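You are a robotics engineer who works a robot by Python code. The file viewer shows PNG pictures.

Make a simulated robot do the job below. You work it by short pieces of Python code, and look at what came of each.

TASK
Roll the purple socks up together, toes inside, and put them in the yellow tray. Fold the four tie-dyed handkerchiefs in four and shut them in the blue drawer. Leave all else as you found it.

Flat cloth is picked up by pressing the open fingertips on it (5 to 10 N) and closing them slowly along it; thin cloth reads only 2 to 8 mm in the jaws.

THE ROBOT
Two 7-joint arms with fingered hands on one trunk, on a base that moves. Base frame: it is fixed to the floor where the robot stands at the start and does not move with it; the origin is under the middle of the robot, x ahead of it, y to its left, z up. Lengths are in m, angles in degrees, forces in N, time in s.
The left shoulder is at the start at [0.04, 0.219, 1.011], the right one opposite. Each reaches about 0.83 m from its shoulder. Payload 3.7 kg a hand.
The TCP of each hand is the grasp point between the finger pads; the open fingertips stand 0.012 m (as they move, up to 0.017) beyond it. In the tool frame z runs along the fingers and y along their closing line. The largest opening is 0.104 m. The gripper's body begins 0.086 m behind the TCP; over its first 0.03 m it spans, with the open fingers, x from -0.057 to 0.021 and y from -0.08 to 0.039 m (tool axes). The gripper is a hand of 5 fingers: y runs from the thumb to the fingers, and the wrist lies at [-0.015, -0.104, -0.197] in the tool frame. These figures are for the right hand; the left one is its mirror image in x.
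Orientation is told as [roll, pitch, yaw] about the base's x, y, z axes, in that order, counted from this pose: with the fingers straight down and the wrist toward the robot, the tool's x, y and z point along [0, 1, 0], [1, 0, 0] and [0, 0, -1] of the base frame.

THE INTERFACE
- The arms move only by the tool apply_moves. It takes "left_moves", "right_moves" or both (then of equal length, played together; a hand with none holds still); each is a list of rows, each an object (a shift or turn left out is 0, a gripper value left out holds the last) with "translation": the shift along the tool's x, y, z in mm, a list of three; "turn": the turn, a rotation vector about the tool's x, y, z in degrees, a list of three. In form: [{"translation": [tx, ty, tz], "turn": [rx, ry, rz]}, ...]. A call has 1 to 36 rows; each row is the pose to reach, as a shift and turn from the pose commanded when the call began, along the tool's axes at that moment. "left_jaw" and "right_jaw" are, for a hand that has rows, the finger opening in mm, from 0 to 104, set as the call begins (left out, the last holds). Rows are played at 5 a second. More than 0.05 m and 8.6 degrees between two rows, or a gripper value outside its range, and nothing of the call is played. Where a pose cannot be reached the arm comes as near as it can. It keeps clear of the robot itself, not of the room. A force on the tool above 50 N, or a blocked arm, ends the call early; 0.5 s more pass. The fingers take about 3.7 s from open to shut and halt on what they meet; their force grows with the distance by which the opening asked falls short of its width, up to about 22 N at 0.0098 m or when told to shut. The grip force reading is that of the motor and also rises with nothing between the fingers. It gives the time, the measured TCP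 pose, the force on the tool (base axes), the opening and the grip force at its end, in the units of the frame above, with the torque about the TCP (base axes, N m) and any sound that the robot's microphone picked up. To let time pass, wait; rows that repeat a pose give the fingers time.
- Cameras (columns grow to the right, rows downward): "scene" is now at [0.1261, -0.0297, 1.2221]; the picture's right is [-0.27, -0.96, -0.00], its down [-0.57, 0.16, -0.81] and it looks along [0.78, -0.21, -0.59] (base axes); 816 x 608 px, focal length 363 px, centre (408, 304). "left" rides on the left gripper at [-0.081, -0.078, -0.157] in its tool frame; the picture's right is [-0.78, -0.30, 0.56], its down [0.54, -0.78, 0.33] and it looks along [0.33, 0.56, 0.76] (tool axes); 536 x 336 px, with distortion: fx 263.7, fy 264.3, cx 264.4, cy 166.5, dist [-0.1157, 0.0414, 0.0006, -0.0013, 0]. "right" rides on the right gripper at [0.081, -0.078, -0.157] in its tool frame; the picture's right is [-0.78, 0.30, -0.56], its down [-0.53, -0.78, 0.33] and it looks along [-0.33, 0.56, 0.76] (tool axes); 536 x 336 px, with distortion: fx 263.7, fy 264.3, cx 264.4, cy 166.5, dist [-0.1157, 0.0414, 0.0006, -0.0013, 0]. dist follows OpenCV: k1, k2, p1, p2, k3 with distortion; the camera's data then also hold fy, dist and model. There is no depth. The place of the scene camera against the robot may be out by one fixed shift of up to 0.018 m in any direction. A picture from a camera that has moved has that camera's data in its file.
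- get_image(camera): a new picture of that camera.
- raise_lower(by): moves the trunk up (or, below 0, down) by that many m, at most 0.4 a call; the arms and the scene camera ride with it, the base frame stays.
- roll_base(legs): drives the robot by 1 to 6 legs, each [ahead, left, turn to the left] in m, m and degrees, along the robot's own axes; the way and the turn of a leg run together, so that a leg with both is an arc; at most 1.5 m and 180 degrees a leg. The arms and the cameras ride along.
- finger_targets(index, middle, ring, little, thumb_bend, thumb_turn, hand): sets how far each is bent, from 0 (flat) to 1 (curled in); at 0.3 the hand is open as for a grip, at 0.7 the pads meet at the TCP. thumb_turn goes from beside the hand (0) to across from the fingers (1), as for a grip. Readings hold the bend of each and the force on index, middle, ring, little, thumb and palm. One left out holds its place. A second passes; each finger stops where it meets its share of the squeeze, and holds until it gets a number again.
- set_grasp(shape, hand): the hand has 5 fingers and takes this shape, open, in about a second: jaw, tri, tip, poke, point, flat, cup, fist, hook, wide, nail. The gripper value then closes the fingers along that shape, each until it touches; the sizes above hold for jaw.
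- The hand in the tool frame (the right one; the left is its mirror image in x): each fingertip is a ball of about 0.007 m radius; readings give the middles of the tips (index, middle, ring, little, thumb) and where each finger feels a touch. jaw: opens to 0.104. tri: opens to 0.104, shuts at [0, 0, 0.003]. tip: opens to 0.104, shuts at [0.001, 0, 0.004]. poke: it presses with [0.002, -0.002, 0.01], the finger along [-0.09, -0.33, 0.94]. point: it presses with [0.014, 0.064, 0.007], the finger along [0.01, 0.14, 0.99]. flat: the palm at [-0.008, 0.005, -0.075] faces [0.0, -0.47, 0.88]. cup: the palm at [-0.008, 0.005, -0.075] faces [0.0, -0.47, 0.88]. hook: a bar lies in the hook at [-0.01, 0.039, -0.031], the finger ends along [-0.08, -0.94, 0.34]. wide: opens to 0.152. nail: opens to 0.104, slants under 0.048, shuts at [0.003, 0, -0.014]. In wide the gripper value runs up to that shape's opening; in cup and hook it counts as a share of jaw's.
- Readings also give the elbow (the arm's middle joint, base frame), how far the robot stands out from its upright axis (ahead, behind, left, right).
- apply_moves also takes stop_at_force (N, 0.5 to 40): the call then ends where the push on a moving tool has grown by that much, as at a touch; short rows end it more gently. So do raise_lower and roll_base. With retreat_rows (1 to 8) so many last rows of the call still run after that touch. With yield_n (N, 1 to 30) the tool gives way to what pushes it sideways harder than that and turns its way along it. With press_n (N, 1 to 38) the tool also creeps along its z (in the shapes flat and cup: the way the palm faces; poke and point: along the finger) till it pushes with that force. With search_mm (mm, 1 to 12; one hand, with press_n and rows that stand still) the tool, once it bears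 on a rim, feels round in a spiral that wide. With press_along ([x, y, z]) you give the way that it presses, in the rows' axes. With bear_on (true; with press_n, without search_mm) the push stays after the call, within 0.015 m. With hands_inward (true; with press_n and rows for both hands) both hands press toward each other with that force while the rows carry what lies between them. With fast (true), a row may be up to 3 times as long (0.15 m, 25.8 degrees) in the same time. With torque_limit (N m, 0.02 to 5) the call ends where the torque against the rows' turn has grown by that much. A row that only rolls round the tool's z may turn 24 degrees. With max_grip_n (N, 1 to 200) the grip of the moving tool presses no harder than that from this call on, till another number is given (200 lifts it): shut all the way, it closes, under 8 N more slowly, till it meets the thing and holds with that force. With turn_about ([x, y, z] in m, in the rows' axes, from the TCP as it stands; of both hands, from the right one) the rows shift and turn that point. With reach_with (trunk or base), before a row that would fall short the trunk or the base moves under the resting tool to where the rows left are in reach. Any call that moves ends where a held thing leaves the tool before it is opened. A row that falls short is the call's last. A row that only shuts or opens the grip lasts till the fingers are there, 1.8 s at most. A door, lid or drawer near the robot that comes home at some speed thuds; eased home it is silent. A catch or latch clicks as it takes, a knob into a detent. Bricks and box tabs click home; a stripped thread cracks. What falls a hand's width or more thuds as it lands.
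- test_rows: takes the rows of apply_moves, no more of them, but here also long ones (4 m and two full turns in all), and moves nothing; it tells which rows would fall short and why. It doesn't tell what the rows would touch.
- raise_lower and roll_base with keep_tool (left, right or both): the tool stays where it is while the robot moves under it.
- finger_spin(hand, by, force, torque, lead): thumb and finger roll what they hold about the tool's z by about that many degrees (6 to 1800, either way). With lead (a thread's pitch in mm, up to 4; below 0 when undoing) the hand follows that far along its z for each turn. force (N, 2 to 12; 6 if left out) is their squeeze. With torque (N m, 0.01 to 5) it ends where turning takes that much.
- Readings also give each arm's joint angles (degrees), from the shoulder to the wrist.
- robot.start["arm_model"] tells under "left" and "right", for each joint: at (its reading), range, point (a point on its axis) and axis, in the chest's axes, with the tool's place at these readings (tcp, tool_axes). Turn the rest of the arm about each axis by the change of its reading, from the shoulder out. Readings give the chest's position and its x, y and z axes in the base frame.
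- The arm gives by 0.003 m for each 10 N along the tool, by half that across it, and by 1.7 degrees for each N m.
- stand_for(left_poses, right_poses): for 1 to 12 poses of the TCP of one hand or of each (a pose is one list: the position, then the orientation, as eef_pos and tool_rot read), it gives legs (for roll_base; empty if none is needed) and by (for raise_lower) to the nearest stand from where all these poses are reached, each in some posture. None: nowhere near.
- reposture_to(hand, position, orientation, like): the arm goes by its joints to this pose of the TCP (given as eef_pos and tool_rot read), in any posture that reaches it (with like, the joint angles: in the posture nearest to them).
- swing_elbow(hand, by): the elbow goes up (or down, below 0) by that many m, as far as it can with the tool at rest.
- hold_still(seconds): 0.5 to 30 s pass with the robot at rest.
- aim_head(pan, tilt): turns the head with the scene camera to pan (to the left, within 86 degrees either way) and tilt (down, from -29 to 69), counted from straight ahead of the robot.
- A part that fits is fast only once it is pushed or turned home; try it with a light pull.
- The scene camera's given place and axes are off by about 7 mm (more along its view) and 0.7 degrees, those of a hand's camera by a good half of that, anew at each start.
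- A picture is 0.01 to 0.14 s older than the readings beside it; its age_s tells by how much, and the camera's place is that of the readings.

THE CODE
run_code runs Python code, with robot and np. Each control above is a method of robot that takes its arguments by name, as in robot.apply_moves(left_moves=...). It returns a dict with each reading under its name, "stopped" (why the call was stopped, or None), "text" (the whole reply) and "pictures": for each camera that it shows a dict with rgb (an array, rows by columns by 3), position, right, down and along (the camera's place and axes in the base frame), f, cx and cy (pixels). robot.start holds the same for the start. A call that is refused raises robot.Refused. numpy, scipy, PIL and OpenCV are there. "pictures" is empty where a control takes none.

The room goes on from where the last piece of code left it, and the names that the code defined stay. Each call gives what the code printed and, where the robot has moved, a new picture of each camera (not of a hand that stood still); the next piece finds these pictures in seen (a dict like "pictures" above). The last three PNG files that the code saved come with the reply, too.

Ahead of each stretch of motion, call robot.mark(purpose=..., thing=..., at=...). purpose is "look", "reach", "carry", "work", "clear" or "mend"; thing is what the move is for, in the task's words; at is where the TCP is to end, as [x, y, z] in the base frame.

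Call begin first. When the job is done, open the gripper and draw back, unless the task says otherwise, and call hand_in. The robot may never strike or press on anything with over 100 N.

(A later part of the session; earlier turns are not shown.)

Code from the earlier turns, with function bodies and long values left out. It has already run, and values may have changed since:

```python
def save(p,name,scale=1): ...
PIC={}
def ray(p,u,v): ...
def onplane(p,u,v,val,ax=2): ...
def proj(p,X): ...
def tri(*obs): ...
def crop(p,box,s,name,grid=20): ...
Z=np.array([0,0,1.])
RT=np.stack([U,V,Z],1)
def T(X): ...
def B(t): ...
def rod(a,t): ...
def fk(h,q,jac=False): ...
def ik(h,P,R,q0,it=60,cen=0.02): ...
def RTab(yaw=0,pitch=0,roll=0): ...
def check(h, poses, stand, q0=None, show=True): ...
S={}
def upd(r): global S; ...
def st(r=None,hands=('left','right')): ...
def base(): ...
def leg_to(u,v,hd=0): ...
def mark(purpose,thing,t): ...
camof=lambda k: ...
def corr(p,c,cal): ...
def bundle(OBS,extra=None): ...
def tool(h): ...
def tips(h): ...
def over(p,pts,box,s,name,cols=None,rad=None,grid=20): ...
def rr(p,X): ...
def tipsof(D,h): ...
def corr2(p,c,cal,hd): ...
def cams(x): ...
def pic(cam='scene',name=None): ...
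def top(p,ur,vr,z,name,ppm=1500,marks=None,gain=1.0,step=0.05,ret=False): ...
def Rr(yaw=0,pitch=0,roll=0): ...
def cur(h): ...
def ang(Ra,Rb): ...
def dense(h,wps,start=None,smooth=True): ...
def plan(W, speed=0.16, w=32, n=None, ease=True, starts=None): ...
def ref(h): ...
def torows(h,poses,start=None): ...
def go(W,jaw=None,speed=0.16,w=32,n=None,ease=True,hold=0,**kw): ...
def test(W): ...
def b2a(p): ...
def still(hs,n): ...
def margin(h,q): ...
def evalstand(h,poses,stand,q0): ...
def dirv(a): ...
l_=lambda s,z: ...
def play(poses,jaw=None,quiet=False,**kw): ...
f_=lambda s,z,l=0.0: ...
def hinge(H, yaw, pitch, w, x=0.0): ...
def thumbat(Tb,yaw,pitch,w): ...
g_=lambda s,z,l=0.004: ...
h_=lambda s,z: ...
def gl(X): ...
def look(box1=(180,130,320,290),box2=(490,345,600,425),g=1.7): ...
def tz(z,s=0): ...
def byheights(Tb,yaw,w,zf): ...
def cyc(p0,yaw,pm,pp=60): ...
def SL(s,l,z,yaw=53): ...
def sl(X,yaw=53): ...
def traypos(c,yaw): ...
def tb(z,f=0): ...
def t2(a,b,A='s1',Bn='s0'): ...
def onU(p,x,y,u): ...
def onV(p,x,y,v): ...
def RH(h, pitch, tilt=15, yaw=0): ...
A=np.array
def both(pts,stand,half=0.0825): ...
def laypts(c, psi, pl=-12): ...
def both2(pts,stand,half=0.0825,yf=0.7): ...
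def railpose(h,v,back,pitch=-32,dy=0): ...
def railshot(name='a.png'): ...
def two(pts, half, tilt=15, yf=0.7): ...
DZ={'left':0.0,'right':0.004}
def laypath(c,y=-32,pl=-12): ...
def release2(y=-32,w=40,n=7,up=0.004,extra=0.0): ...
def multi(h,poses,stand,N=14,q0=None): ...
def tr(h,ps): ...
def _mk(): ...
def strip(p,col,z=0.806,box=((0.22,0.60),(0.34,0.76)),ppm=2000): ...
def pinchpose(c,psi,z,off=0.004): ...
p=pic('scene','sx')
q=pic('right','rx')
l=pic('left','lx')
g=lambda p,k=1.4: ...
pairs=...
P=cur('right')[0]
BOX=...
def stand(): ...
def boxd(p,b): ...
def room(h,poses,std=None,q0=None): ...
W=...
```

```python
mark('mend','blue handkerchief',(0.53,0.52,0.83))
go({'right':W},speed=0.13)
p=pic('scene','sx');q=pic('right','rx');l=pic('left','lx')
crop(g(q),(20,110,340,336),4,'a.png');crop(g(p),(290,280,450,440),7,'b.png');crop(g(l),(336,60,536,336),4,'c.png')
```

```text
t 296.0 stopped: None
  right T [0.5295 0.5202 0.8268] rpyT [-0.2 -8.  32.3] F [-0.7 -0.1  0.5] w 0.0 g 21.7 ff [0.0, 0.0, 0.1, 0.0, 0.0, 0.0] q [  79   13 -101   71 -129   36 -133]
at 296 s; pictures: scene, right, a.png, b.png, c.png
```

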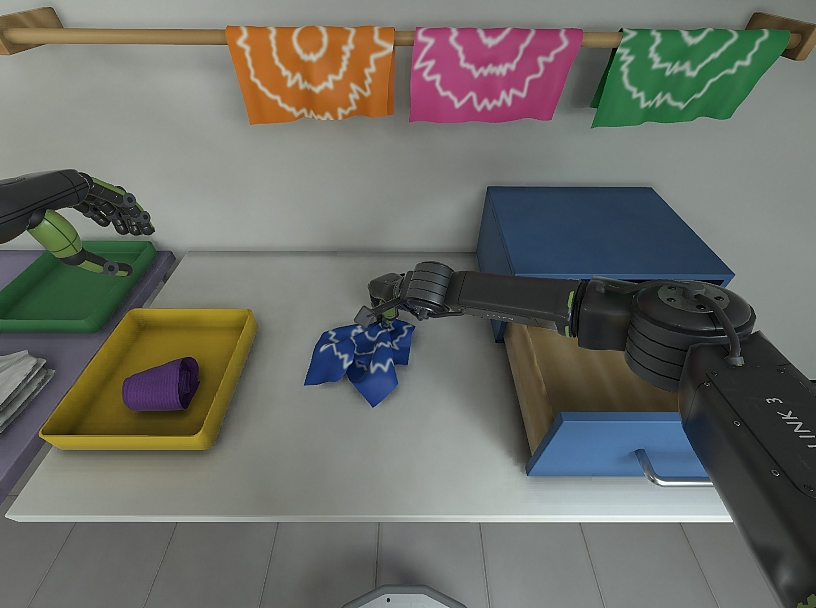

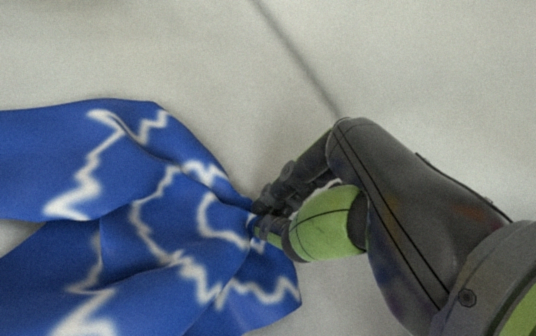

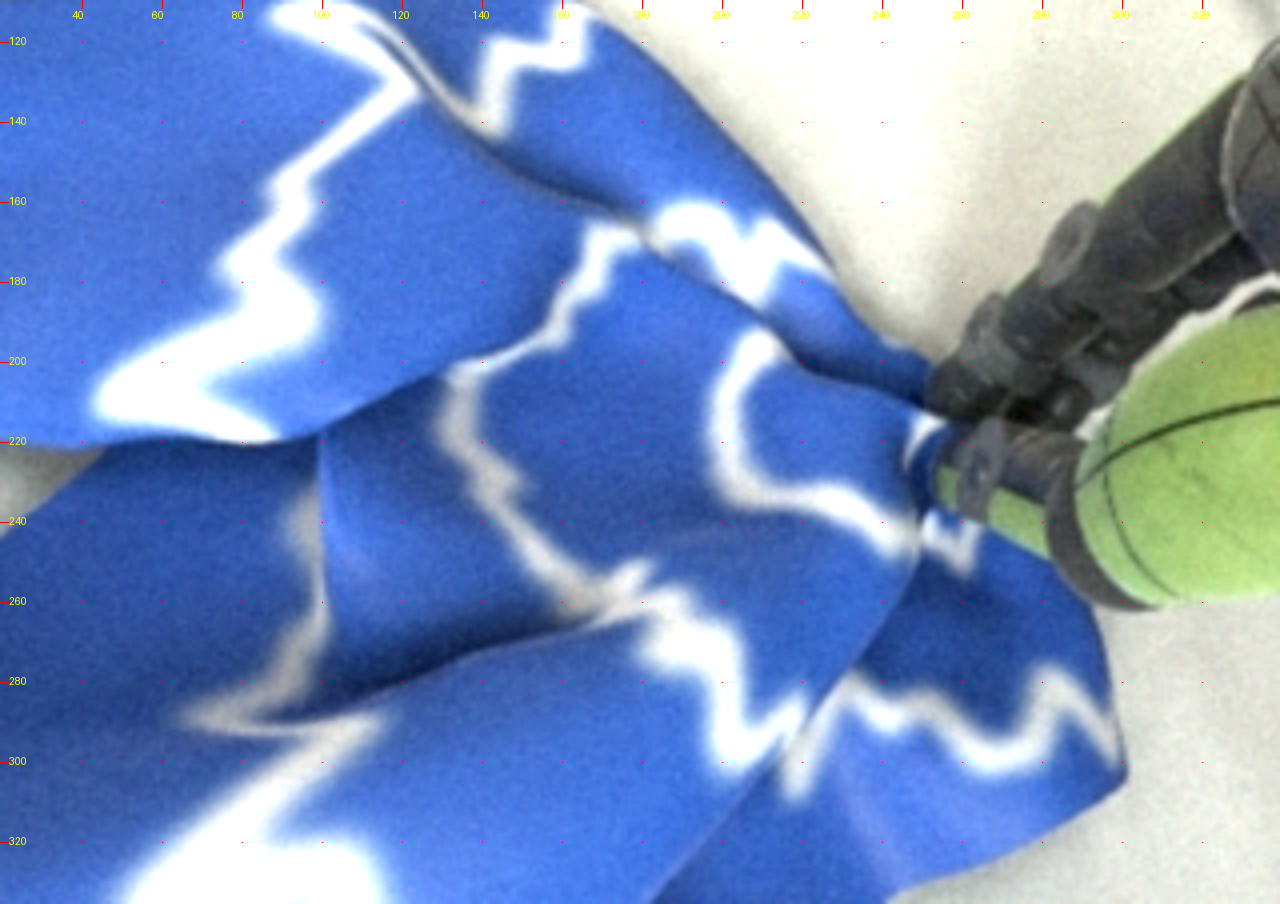

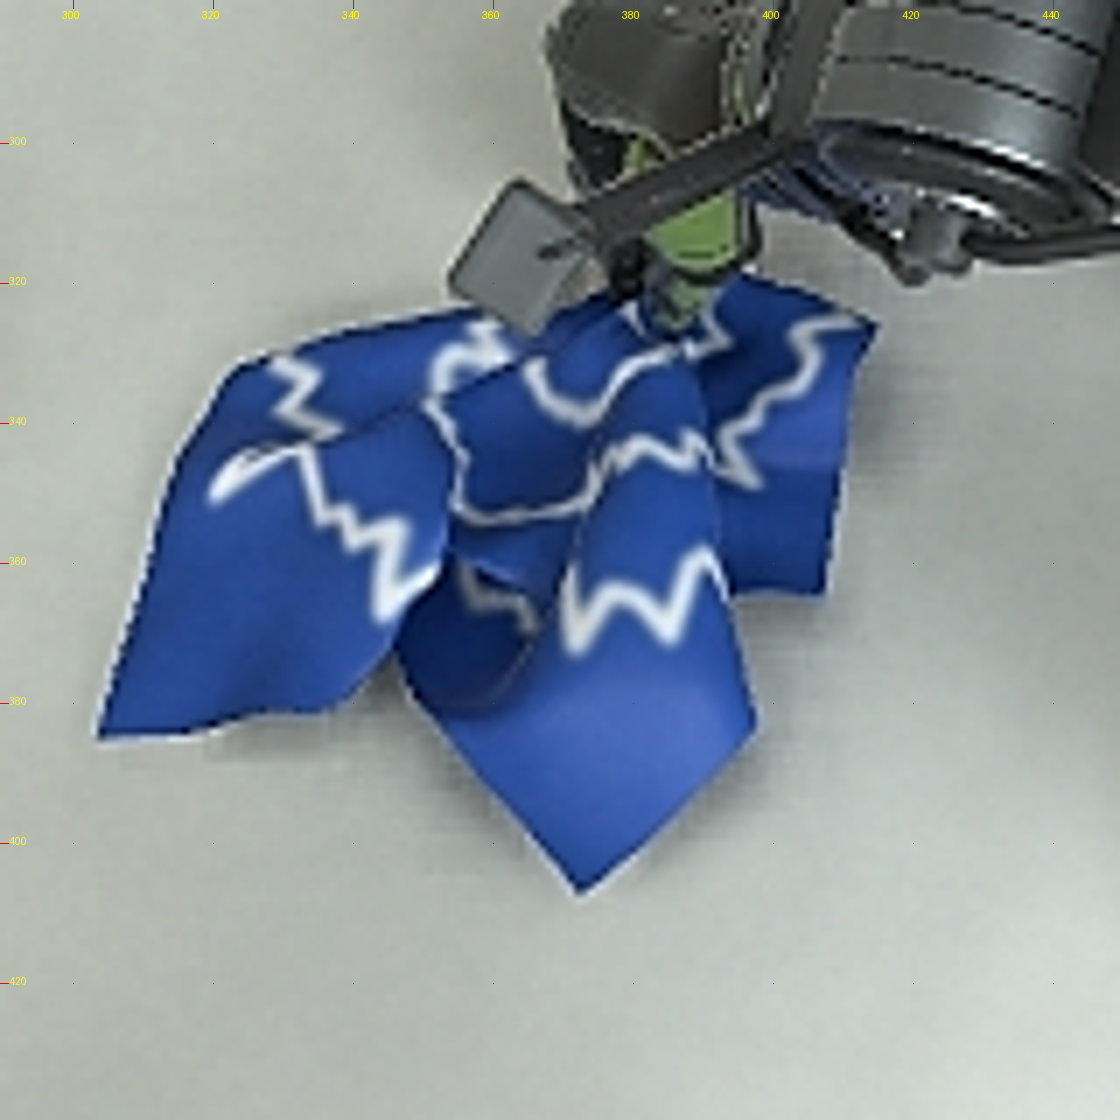

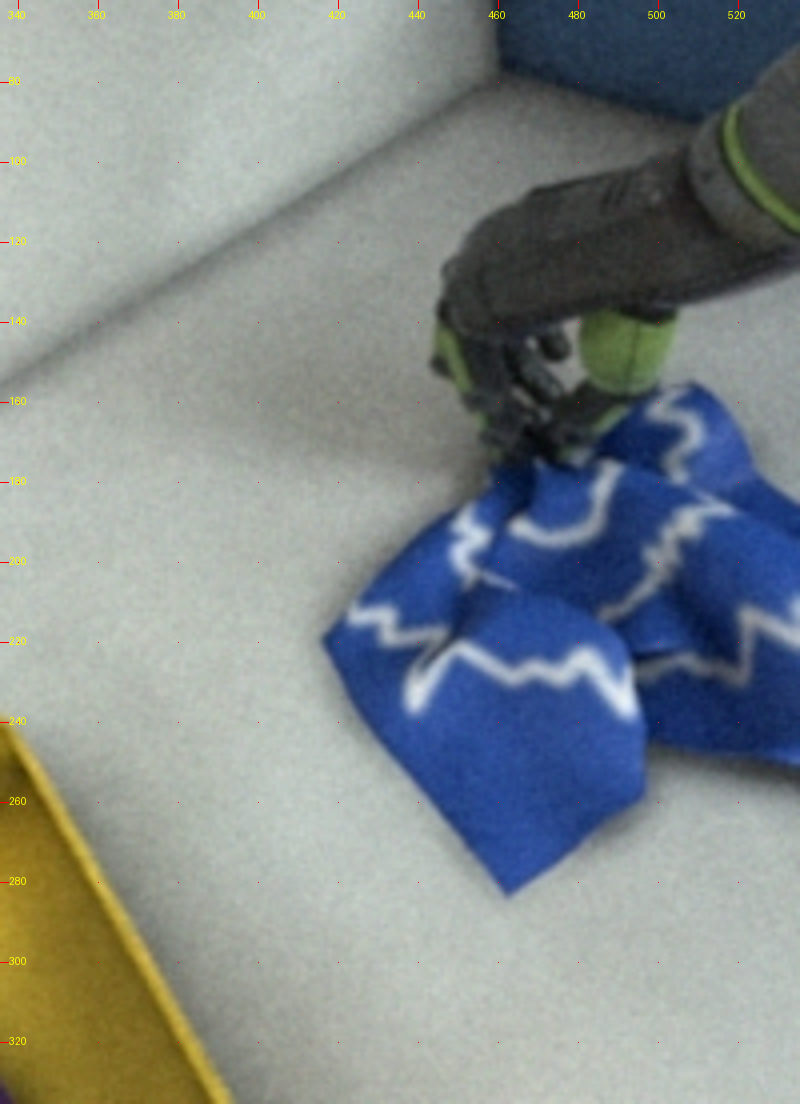

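```python
mark('mend','blue handkerchief',(0.37,0.50,0.92))
P,R=ref('right')
play({'right':[(P+[0,0,0.001*i],R) for i in range(1,6)]},jaw={'right':42},quiet=True)
Wr=[(P+[0,0,0.045],R),((0.46,0.50,0.925),RH('right',-5,12,15)),((0.39,0.48,0.93),RH('right',-5,15,5))]
go({'right':Wr},speed=0.15)
p=pic('scene','sx');q=pic('right','rx');l=pic('left','lx')
top(p,(0.27,0.62),(0.40,0.78),0.804,'a.png',ppm=2500,gain=1.4,step=0.02)
top(q,(0.27,0.62),(0.40,0.78),0.804,'b.png',ppm=2500,gain=1.4,step=0.02)
top(l,(0.27,0.62),(0.40,0.78),0.802,'c.png',ppm=2500,gain=1.4,step=0.02)
```

```text
t 299.3 stopped: None
  right T [0.3892 0.4788 0.9264] rpyT [15.1 -5.1  5.2] F [-0.5 -0.1  0.6] w 0.0418 g 0.0 ff [0.0, 0.1, 0.1, 0.0, 0.0, 0.1] q [  82   32  -93  118 -141   70  -85]
at 299 s; pictures: scene, right, a.png, b.png, c.png
```

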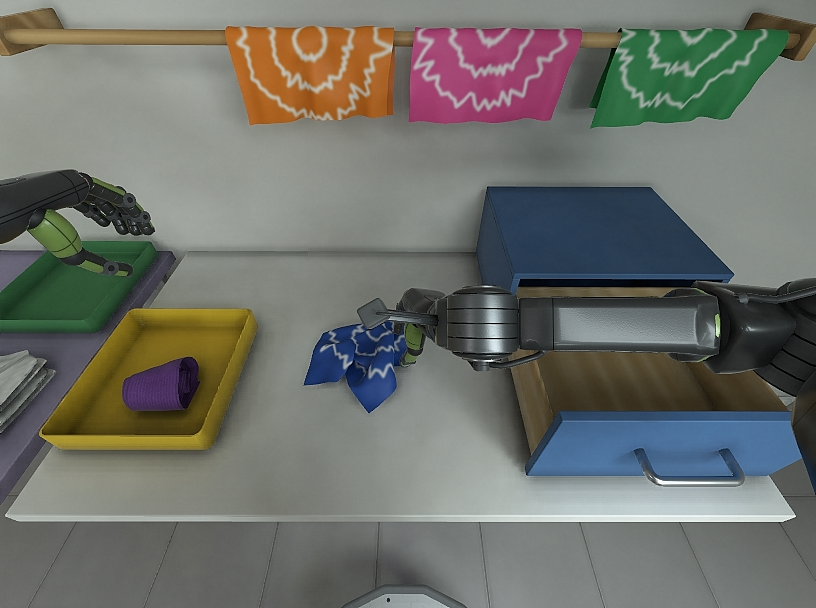

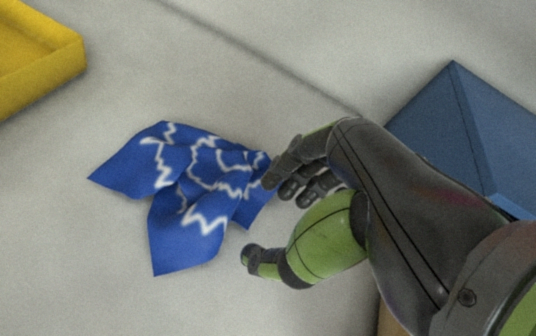

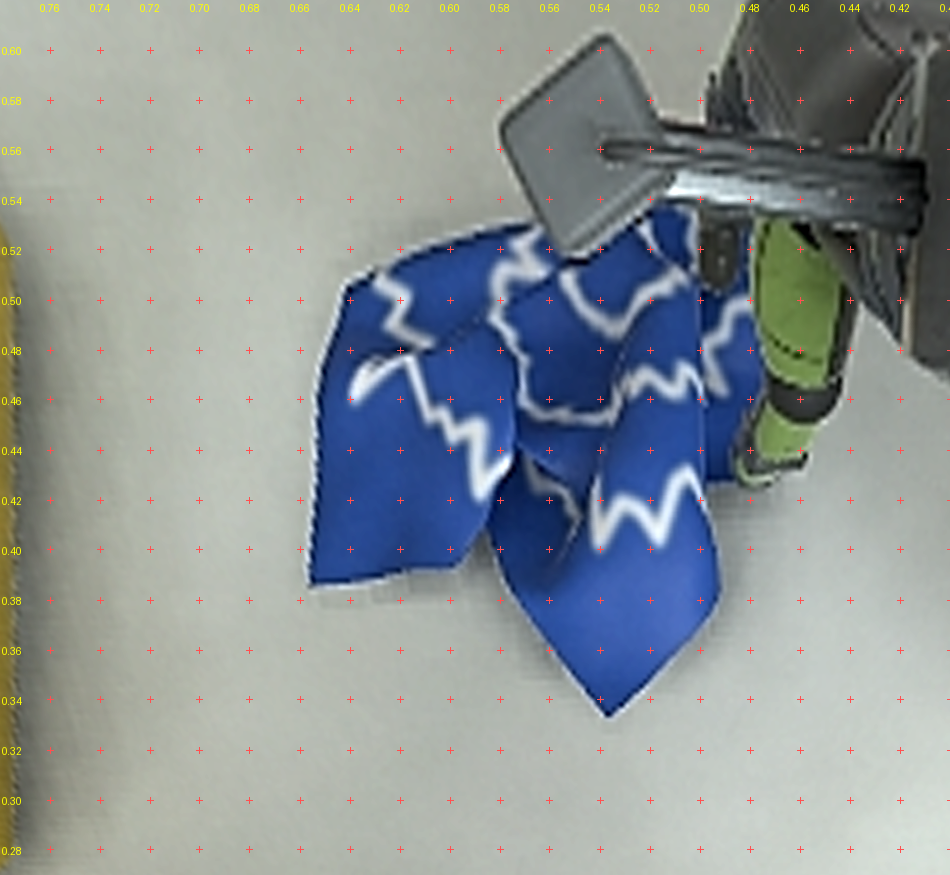

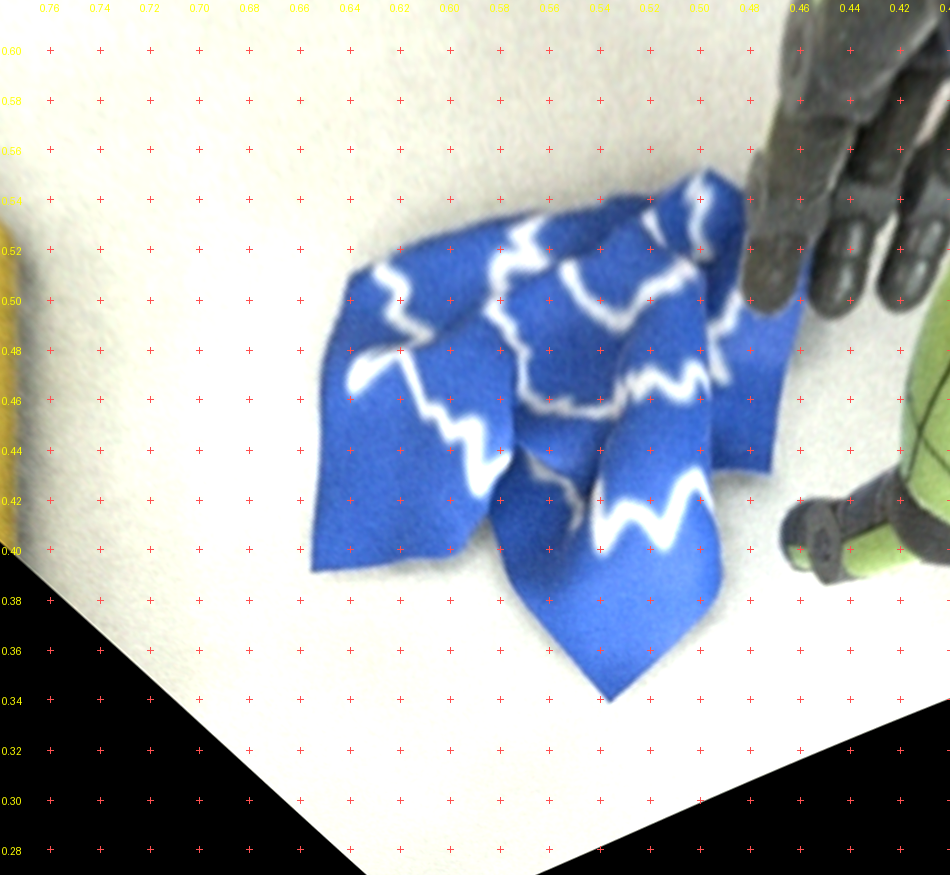

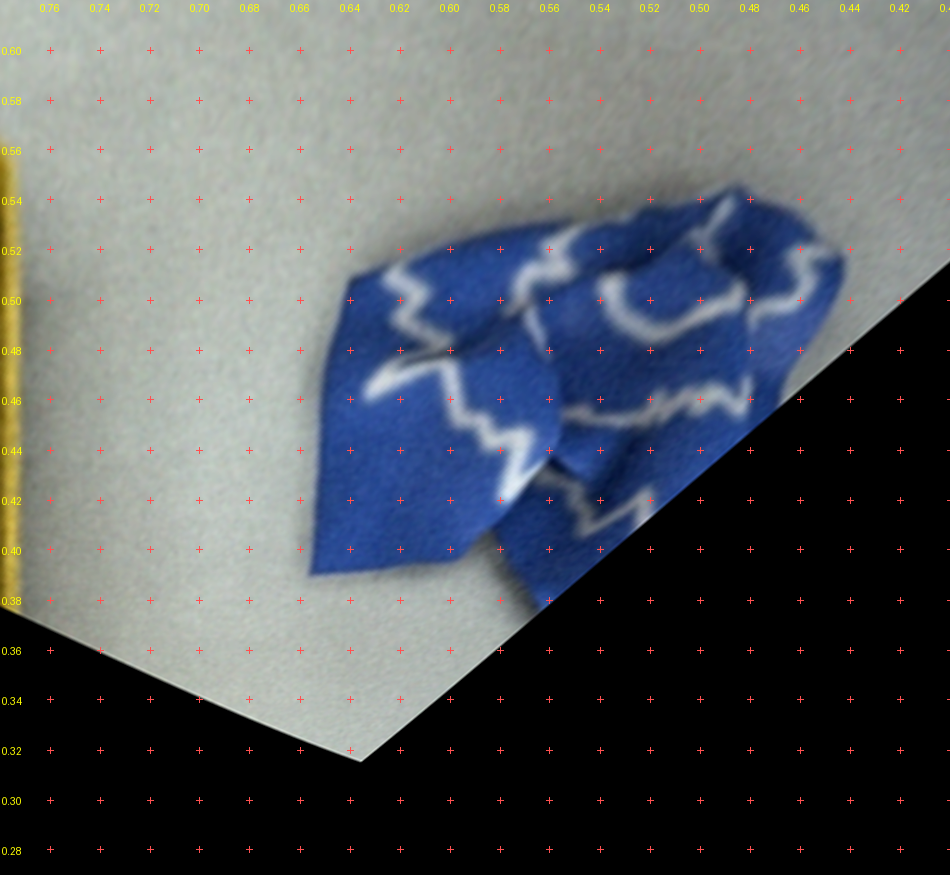

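```python
def flatpinch(hs,n=6,N=6,grip=10):
    play(still(hs,3),press_n=N,quiet=True)
    z0={h:cur(h)[0][2] for h in hs}
    play(still(hs,n),jaw={h:0 for h in hs},press_n=N,max_grip_n=grip,quiet=True)
    print('touch z',z0);st(hands=tuple(hs))
Wr=[((0.372,0.528,0.86),Rr(0,0)),((0.368,0.538,0.820),Rr(0,0))]
room('right',Wr+[((0.36,0.50,0.85),Rr(12,0)),((0.365,0.445,0.85),Rr(25,0))]);print(tr('right',Wr))
```

```text
right [0.372 0.528 0.86 ] marg 30 [  91    8 -111  103 -131   77  -73] near panel [0.107, 0.184, 0.285, 0.228] elbow [0.28 0.24 1.16]
right [0.368 0.538 0.82 ] marg 27 [  87    5 -114   99 -136   75  -70] near panel [0.084, 0.188, 0.292, 0.236] elbow [0.28 0.25 1.14]
right [0.36 0.5  0.85] marg 25 [  88   17 -110  111 -138   71  -83] near panel [0.076, 0.139, 0.235, 0.19] elbow [0.27 0.19 1.14]
right [0.365 0.445 0.85 ] marg 23 [  82   33 -103  116 -140   62 -107] near panel [0.044, 0.077, 0.158, 0.136] elbow [0.23 0.11 1.12]
every row is in reach
at 299 s; pictures: scene
```

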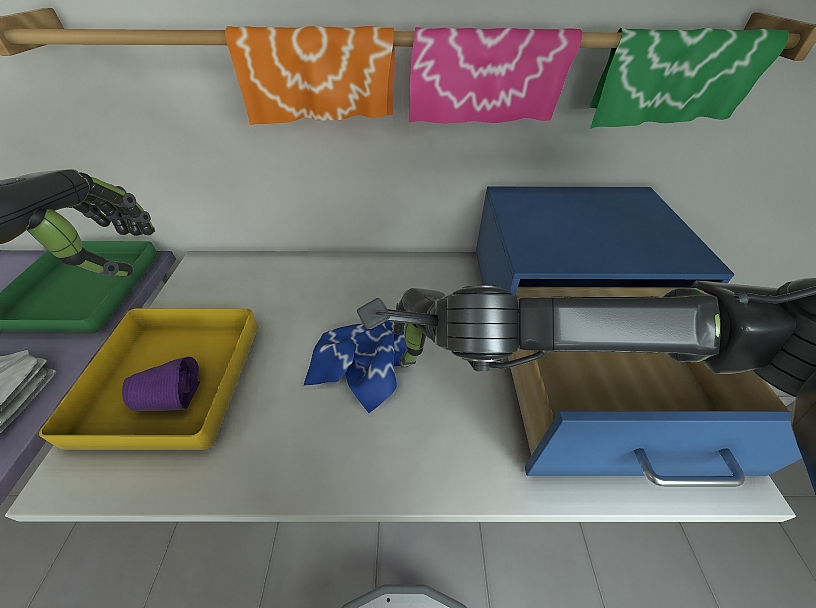

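```python
mark('mend','blue handkerchief',(0.368,0.538,0.815))
go({'right':Wr},jaw={'right':32},speed=0.12)
flatpinch(['right'])
p=pic('scene','sx');q=pic('right','rx')
crop(g(q),(120,90,340,300),5,'a.png')
```

```text
t 301.0 stopped: None
  right T [0.3672 0.5371 0.8163] rpyT [ 0.  -0.3  0.3] F [-0.2 -0.1  0.5] w 0.0316 g 0.1 ff [0.0, 0.0, 0.1, 0.0, 0.0, 0.0] q [  76    8 -103  100 -144   83  -79]
touch z {'right': np.float64(0.8144)}
t 304.8 stopped: None
  right T [0.3673 0.5379 0.8155] rpyT [-0.  -0.3  0.4] F [-0.8 -0.4  4.8] w 0.0 g 9.9 ff [0.0, 0.0, 0.0, 0.0, 0.0, 0.0] q [  76    8 -103   99 -144   83  -79]
at 305 s; pictures: scene, right, a.png
```

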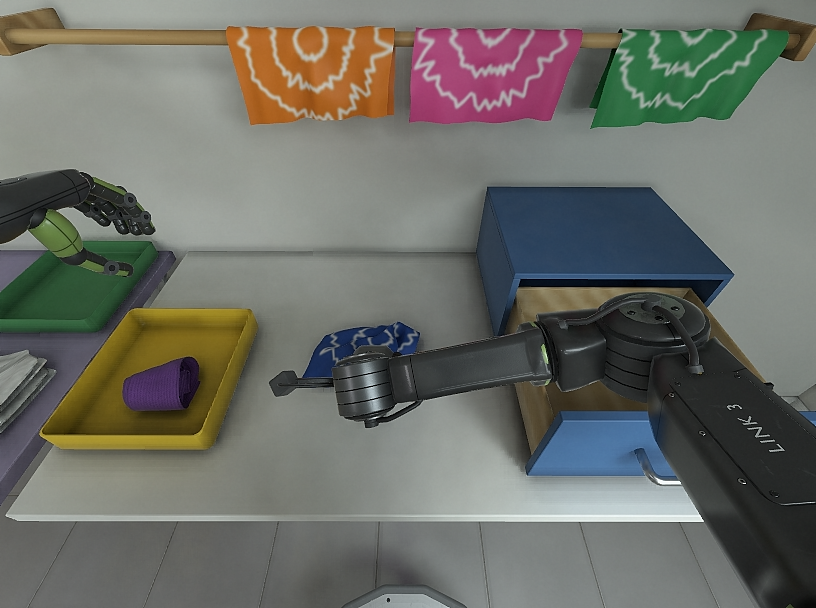

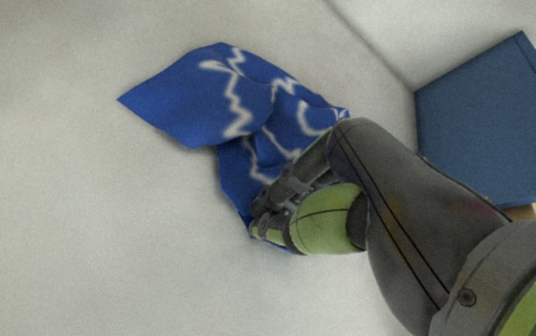

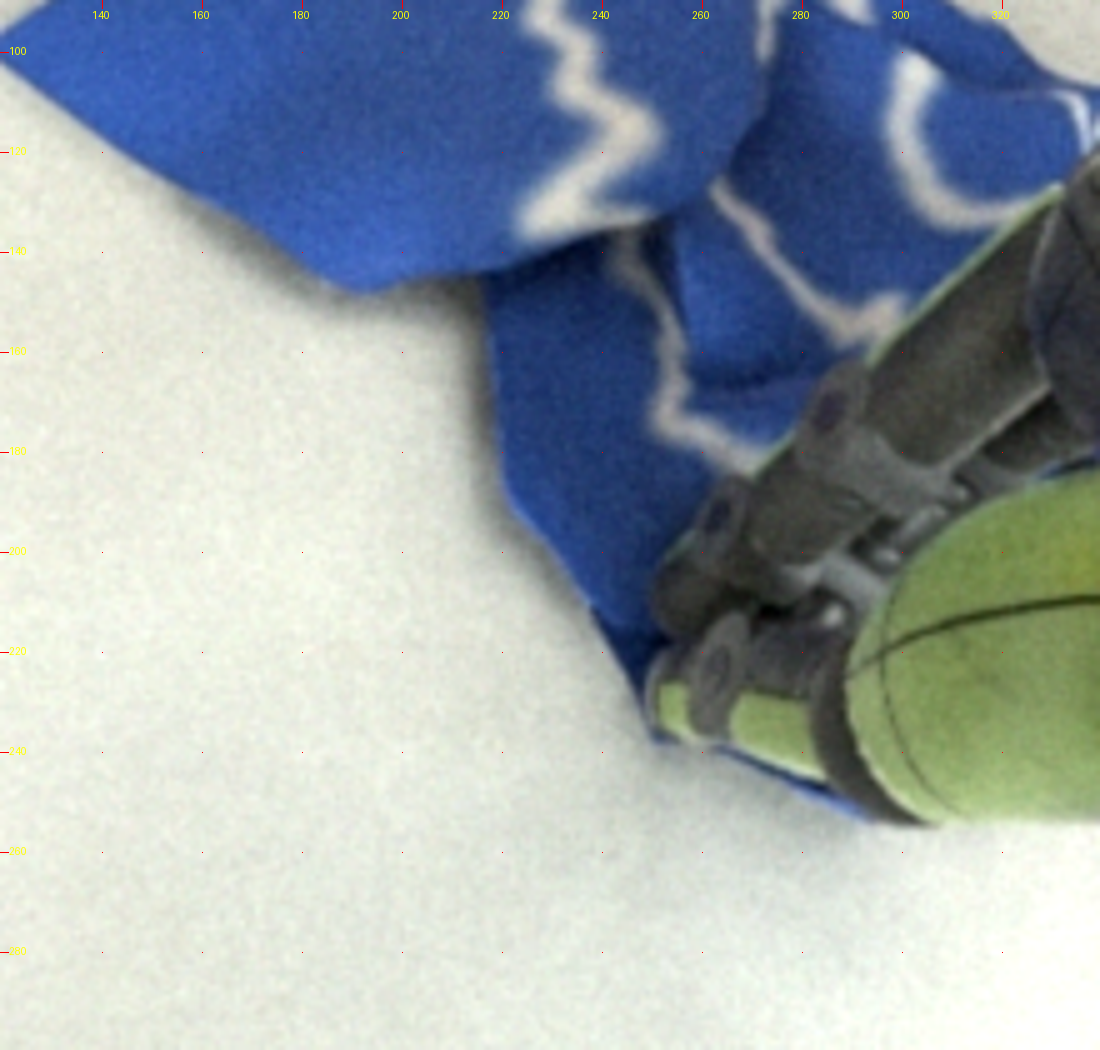

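```python
Wr=[((0.368,0.525,0.845),Rr(6,0)),((0.372,0.49,0.86),Rr(17,0)),((0.378,0.462,0.86),Rr(27,0))]
Wl=[((0.395,0.77,1.04),RH('left',-15,8,-12)),((0.405,0.70,0.95),RH('left',-6,3,-20)),((0.413,0.655,0.875),Rr(-27,0))]
room('right',Wr);room('left',Wl+[((0.413,0.636,0.815),Rr(-27,0))])
t=robot.test_rows(right_moves=torows('right',[(A(a),b) for a,b in Wr]),left_moves=torows('left',[(A(a),b) for a,b in Wl]))['text'].split('\n')[0];print(t)
if t.startswith('every'):
    mark('mend','blue handkerchief',(0.413,0.636,0.815))
    go({'right':Wr,'left':Wl},jaw={'left':32},speed=0.16)
    p=pic('scene','sx');q=pic('right','rx');l=pic('left','lx')
    top(p,(0.27,0.62),(0.40,0.78),0.804,'a.png',ppm=2500,gain=1.4,step=0.02)
    top(l,(0.27,0.62),(0.40,0.78),0.802,'c.png',ppm=2500,gain=1.4,step=0.02)
```

```text
right [0.368 0.525 0.845] marg 27 [  88   10 -111  105 -136   74  -78] near panel [0.086, 0.171, 0.27, 0.22] elbow [0.27 0.22 1.14]
right [0.372 0.49  0.86 ] marg 26 [  87   22 -107  111 -138   68  -93] near panel [0.074, 0.129, 0.219, 0.183] elbow [0.26 0.16 1.14]
right [0.378 0.462 0.86 ] marg 27 [  84   30 -103  112 -137   60 -110] near panel [0.06, 0.098, 0.174, 0.157] elbow [0.24 0.12 1.13]
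left [0.395 0.77  1.04 ] marg 22 [  71   81  -61  122 -107   51 -145] near tray [0.298, 0.226, 0.298, 0.207] elbow [0.02 1.01 1.15]
left [0.405 0.7   0.95 ] marg 25 [  77   66  -80  119 -119   54 -140] near tray [0.237, 0.15, 0.242, 0.137] elbow [0.1  0.98 1.13]
left [0.413 0.655 0.875] marg 32 [  81   55  -95  111 -123   50 -139] near tray [0.184, 0.109, 0.207, 0.109] elbow [0.16 0.95 1.13]
left [0.413 0.636 0.815] marg 30 [  75   49  -99  107 -133   45 -132] near tray [0.133, 0.087, 0.181, 0.105] elbow [0.17 0.93 1.1 ]
every row is in reach
t 308.0 stopped: None
  right T [0.3776 0.4615 0.8577] rpyT [ 0.3  0.2 26.9] F [-0.3 -0.4  0.2] w 0.0 g 9.9 ff [0.1, 0.1, 0.1, 0.0, 0.0, 0.0] q [  85   30 -104  112 -137   60 -109]
  left T [0.4132 0.6533 0.8759] rpyT [  0.   -0.1 -27. ] F [-0.2 -0.1  0.1] w 0.0329 g 0.1 ff [0.0, 0.0, 0.0, 0.0, 0.0, 0.1] q [  61   54  -70  112 -126   60 -147]
at 308 s; pictures: scene, right, left, a.png, c.png
```

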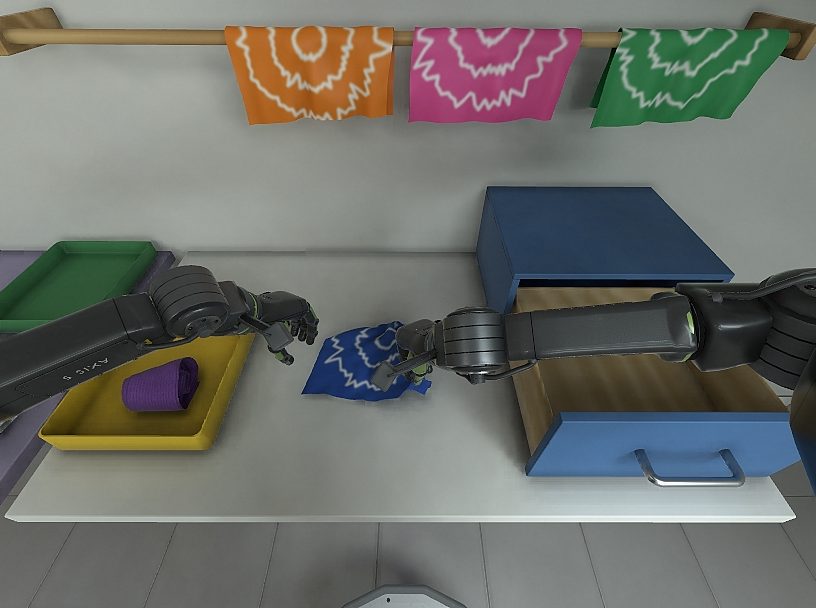

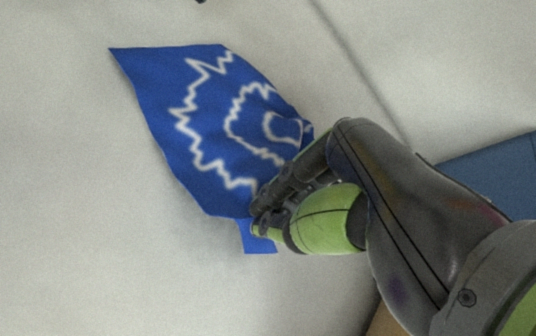

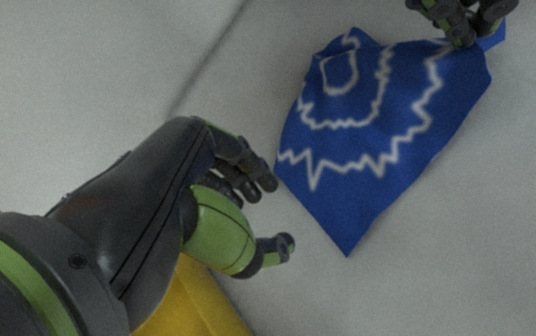

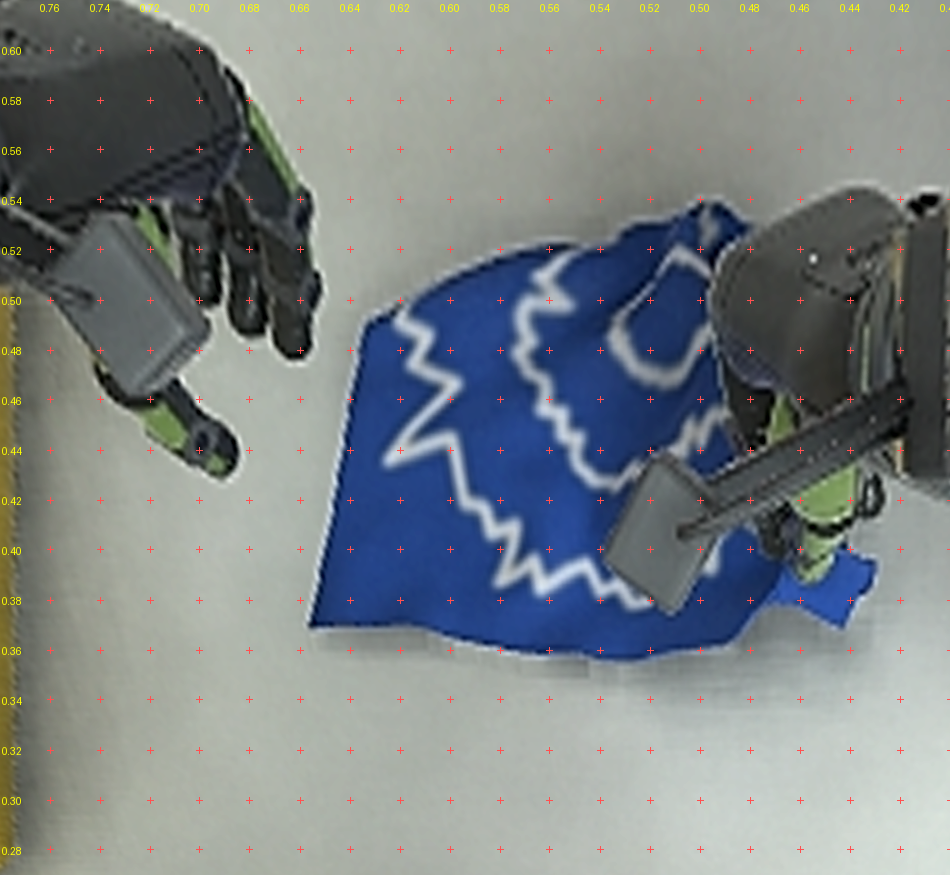

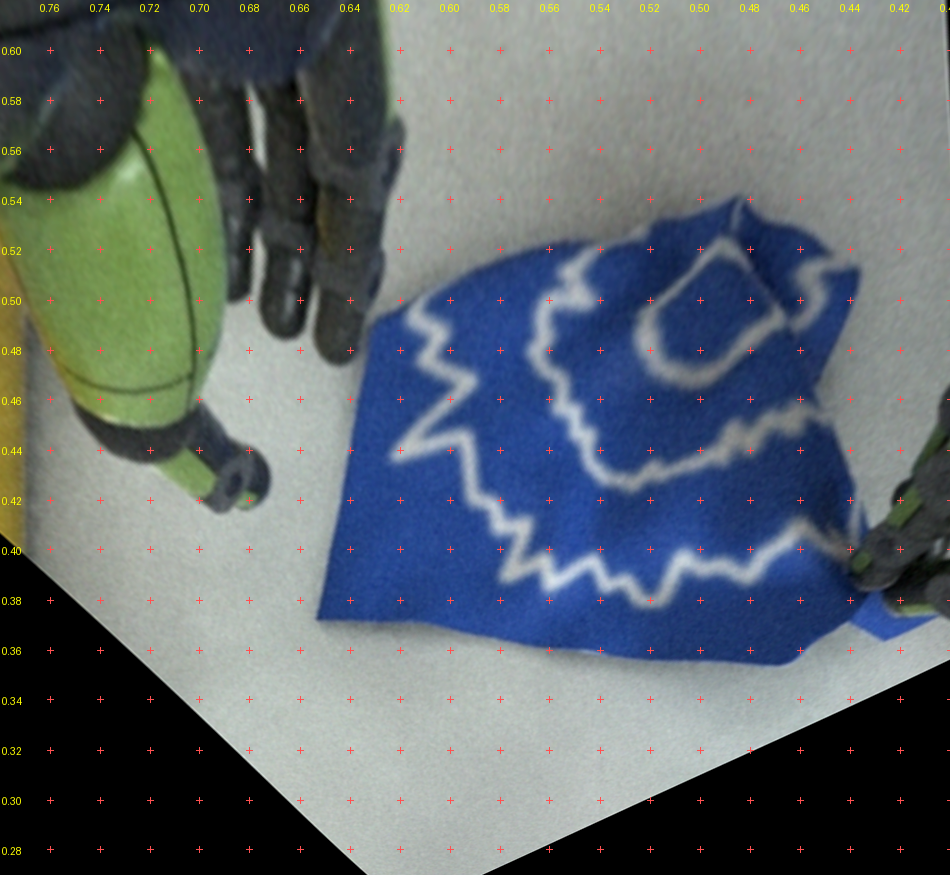

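```python
mark('mend','blue handkerchief',(0.390,0.631,0.812))
go({'left':[((0.396,0.637,0.845),Rr(-33,0)),((0.390,0.631,0.8165),Rr(-35,0))]},speed=0.10)
flatpinch(['left'])
l=pic('left','lx');q=pic('right','rx');crop(g(l),(200,90,420,300),5,'a.png')
```

```text
t 309.2 stopped: None
  left T [0.3892 0.6298 0.8169] rpyT [ -0.3   0.1 -34.9] F [-0.  -0.2  0. ] w 0.0329 g 0.1 ff [0.1, 0.0, 0.0, 0.0, 0.1, 0.0] q [  55   52  -74  111 -130   52 -152]
touch z {'left': np.float64(0.8115)}
t 313.3 stopped: None
  left T [0.3909 0.6292 0.812 ] rpyT [ -0.1  -0.2 -35. ] F [ 0.1 -0.1  6. ] w 0.0 g 9.7 ff [0.1, 0.0, 0.1, 0.0, 0.1, 0.1] q [  55   52  -74  110 -131   51 -152]
at 313 s; pictures: scene, left, a.png
```

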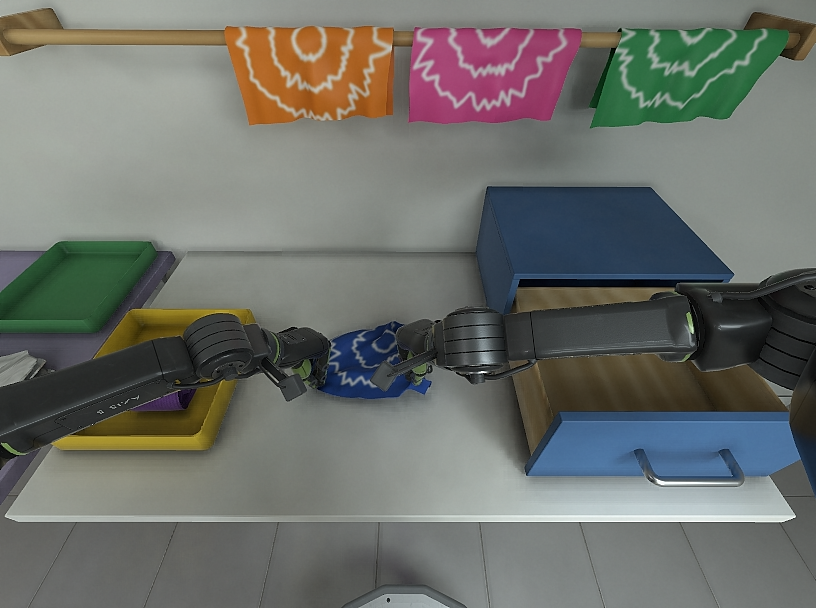

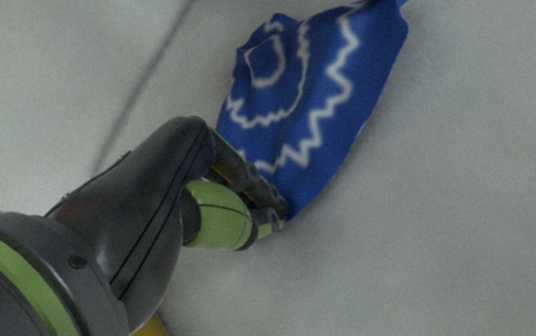

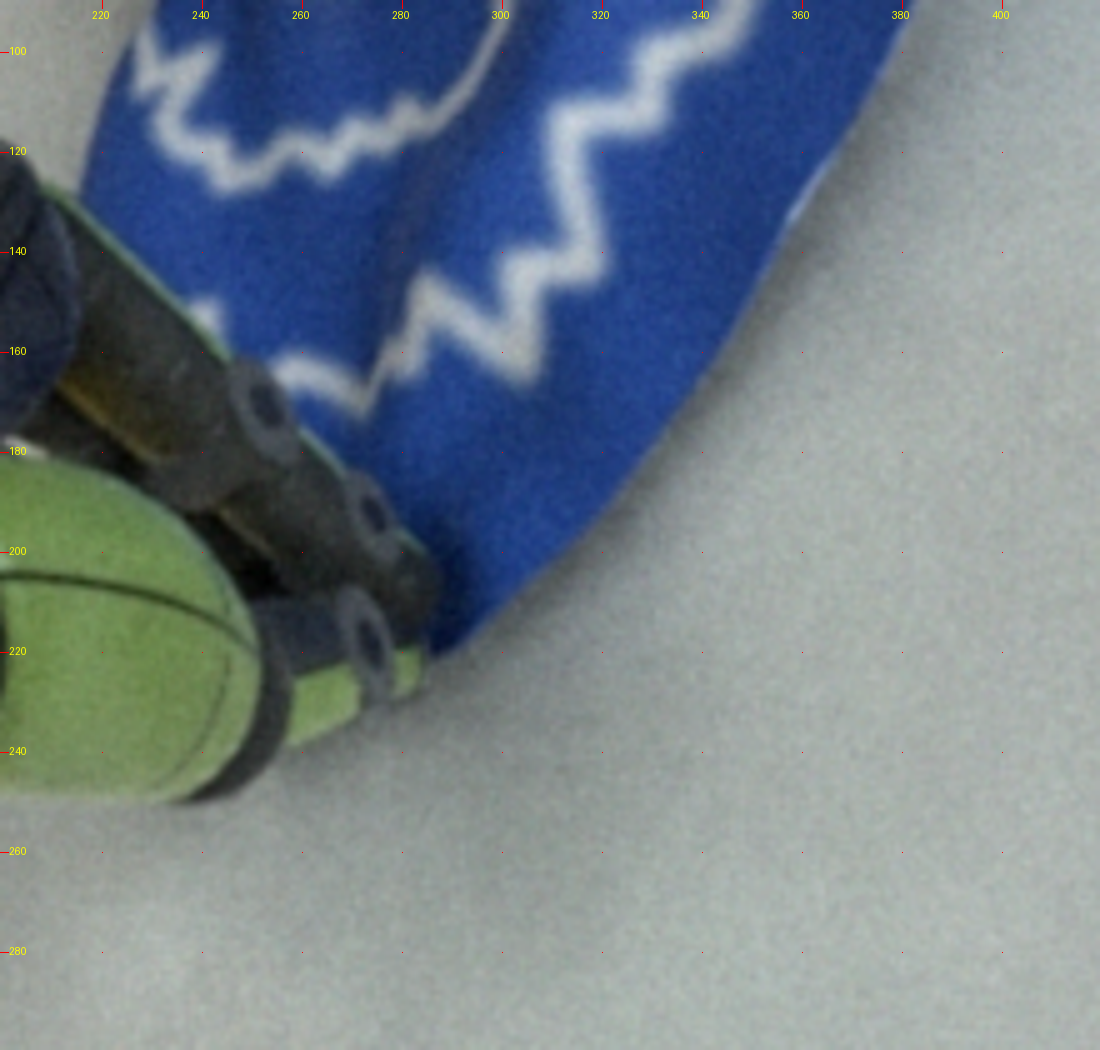

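```python
def pairW(pts,half,c,y=-34):
    d=dirv(y);c=A([c[0],c[1],0.]);W={'left':[],'right':[]}
    for f,z,yy,yl,yr,pt,tl in pts:
        m=c+d*f+[0,0,z]
        W['left'].append((m+half*dirv(yy+90)+[0,0,DZ['left']],RH('left',pt,tl,yl)));W['right'].append((m-half*dirv(yy+90)+[0,0,DZ['right']],RH('right',pt,0.001,yr)))
    return W
C0=(0.41,0.555)
W1=pairW([(-0.02,0.90,-8,-36,24,0,2),(-0.05,1.0,-22,-41,14,-2,6),(-0.085,1.05,-34,-45,5,-3,8)],0.087,C0)
W2=pairW([(-0.06,1.012,-34,-45,5,-3,8),(0.0,0.955,-34,-45,5,-3,8),(0.062,0.905,-34,-45,5,-3,8),(0.045,0.875,-34,-45,5,-3,8),(0.005,0.85,-34,-45,5,-3,6),(-0.02,0.835,-34,-45,5,-3,5)],0.087,C0)
for h in W1: room(h,W1[h]+W2[h])
test({h:W1[h]+W2[h] for h in W1})
```

```text
left [0.406 0.652 0.9  ] marg 15 [  80   57  -90  110 -110   49 -156] near tray [0.204, 0.128, 0.218, 0.122] elbow [0.15 0.95 1.13]
left [0.401 0.664 1.   ] marg -4 [  88   61  -82  110  -90   57 -169] near tray [0.279, 0.208, 0.295, 0.195] elbow [0.13 0.97 1.16]
left [0.388 0.675 1.05 ] marg -13 [  67   57  -45  111  -92   78 -169] near tray [0.24, 0.251, 0.337, 0.237] elbow [0.14 0.96 1.1 ]
left [0.409 0.661 1.012] marg -15 [  77   58  -66  109  -92   64 -169] near tray [0.261, 0.218, 0.304, 0.205] elbow [0.14 0.96 1.13]
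left [0.459 0.627 0.955] marg -13 [  96   50 -102   99  -88   42 -169] near tray [0.251, 0.179, 0.263, 0.171] elbow [0.18 0.93 1.18]
left [0.51  0.592 0.905] marg -23 [  95   39 -109   86  -88   33 -169] near tray [0.211, 0.161, 0.238, 0.162] elbow [0.22 0.89 1.18]
left [0.496 0.602 0.875] marg -22 [  99   39 -121   88  -85   24 -169] near tray [0.181, 0.134, 0.209, 0.139] elbow [0.22 0.88 1.19]
left [0.463 0.624 0.85 ] marg -16 [ 103   40 -132   93  -86   16 -169] near tray [0.152, 0.103, 0.176, 0.109] elbow [0.21 0.89 1.2 ]
left [0.442 0.638 0.835] marg -13 [ 105   41 -138   96  -87   11 -169] near tray [0.135, 0.085, 0.156, 0.091] elbow [0.2  0.9  1.21]
right [0.381 0.48  0.904] marg 31 [  90   26 -102  112 -130   65 -106] near panel [0.103, 0.138, 0.209, 0.175] elbow [0.25 0.14 1.16]
right [0.336 0.502 1.004] marg 23 [ 109   20 -101  120 -117   76  -87] near panel [0.201, 0.187, 0.286, 0.196] elbow [0.25 0.17 1.26]
right [0.291 0.53  1.054] marg 23 [ 123    9 -100  121 -102   81  -71] near panel [0.273, 0.23, 0.351, 0.236] elbow [0.23 0.23 1.33]
right [0.312 0.516 1.016] marg 22 [ 118   12 -105  121 -110   79  -71] near panel [0.235, 0.2, 0.316, 0.215] elbow [0.24 0.22 1.3 ]
right [0.361 0.483 0.959] marg 26 [ 106   19 -108  118 -123   77  -77] near cab [0.271, 0.191, 0.329, 0.156] elbow [0.26 0.18 1.24]
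right [0.413 0.448 0.909] marg 31 [  95   25 -107  110 -133   71  -87] near cab [0.203, 0.122, 0.256, 0.099] elbow [0.26 0.14 1.18]
right [0.399 0.458 0.879] marg 26 [  91   23 -109  111 -138   73  -83] near panel [0.086, 0.124, 0.214, 0.173] elbow [0.26 0.15 1.16]
right [0.365 0.48  0.854] marg 22 [  89   18 -112  113 -141   76  -75] near panel [0.074, 0.127, 0.226, 0.177] elbow [0.27 0.18 1.15]
right [0.345 0.494 0.839] marg 21 [  89   14 -115  114 -143   78  -70] near panel [0.071, 0.136, 0.238, 0.183] elbow [0.27 0.2  1.15]
left hand would fall short: row 3, 4, 5, 6, 7, 8, 9 (row 3: joint 7 at its end (1 is at the shoulder); short by 0.036 m and 3.0 degrees; another posture of the arm reaches the last pose; with reach_with the robot looks for a place from which the rows are in reach)
left fingertips at the last pose, as now bent (base frame): [[0.639, 0.428, 0.828], [0.656, 0.433, 0.827], [0.67, 0.444, 0.829], [0.685, 0.449, 0.84], [0.643, 0.437, 0.827]]
right fingertips at the last pose, as now bent (base frame): [[0.508, 0.339, 0.832], [0.502, 0.322, 0.831], [0.494, 0.306, 0.836], [0.491, 0.292, 0.849], [0.495, 0.334, 0.833]]
at 313 s; pictures: scene
```

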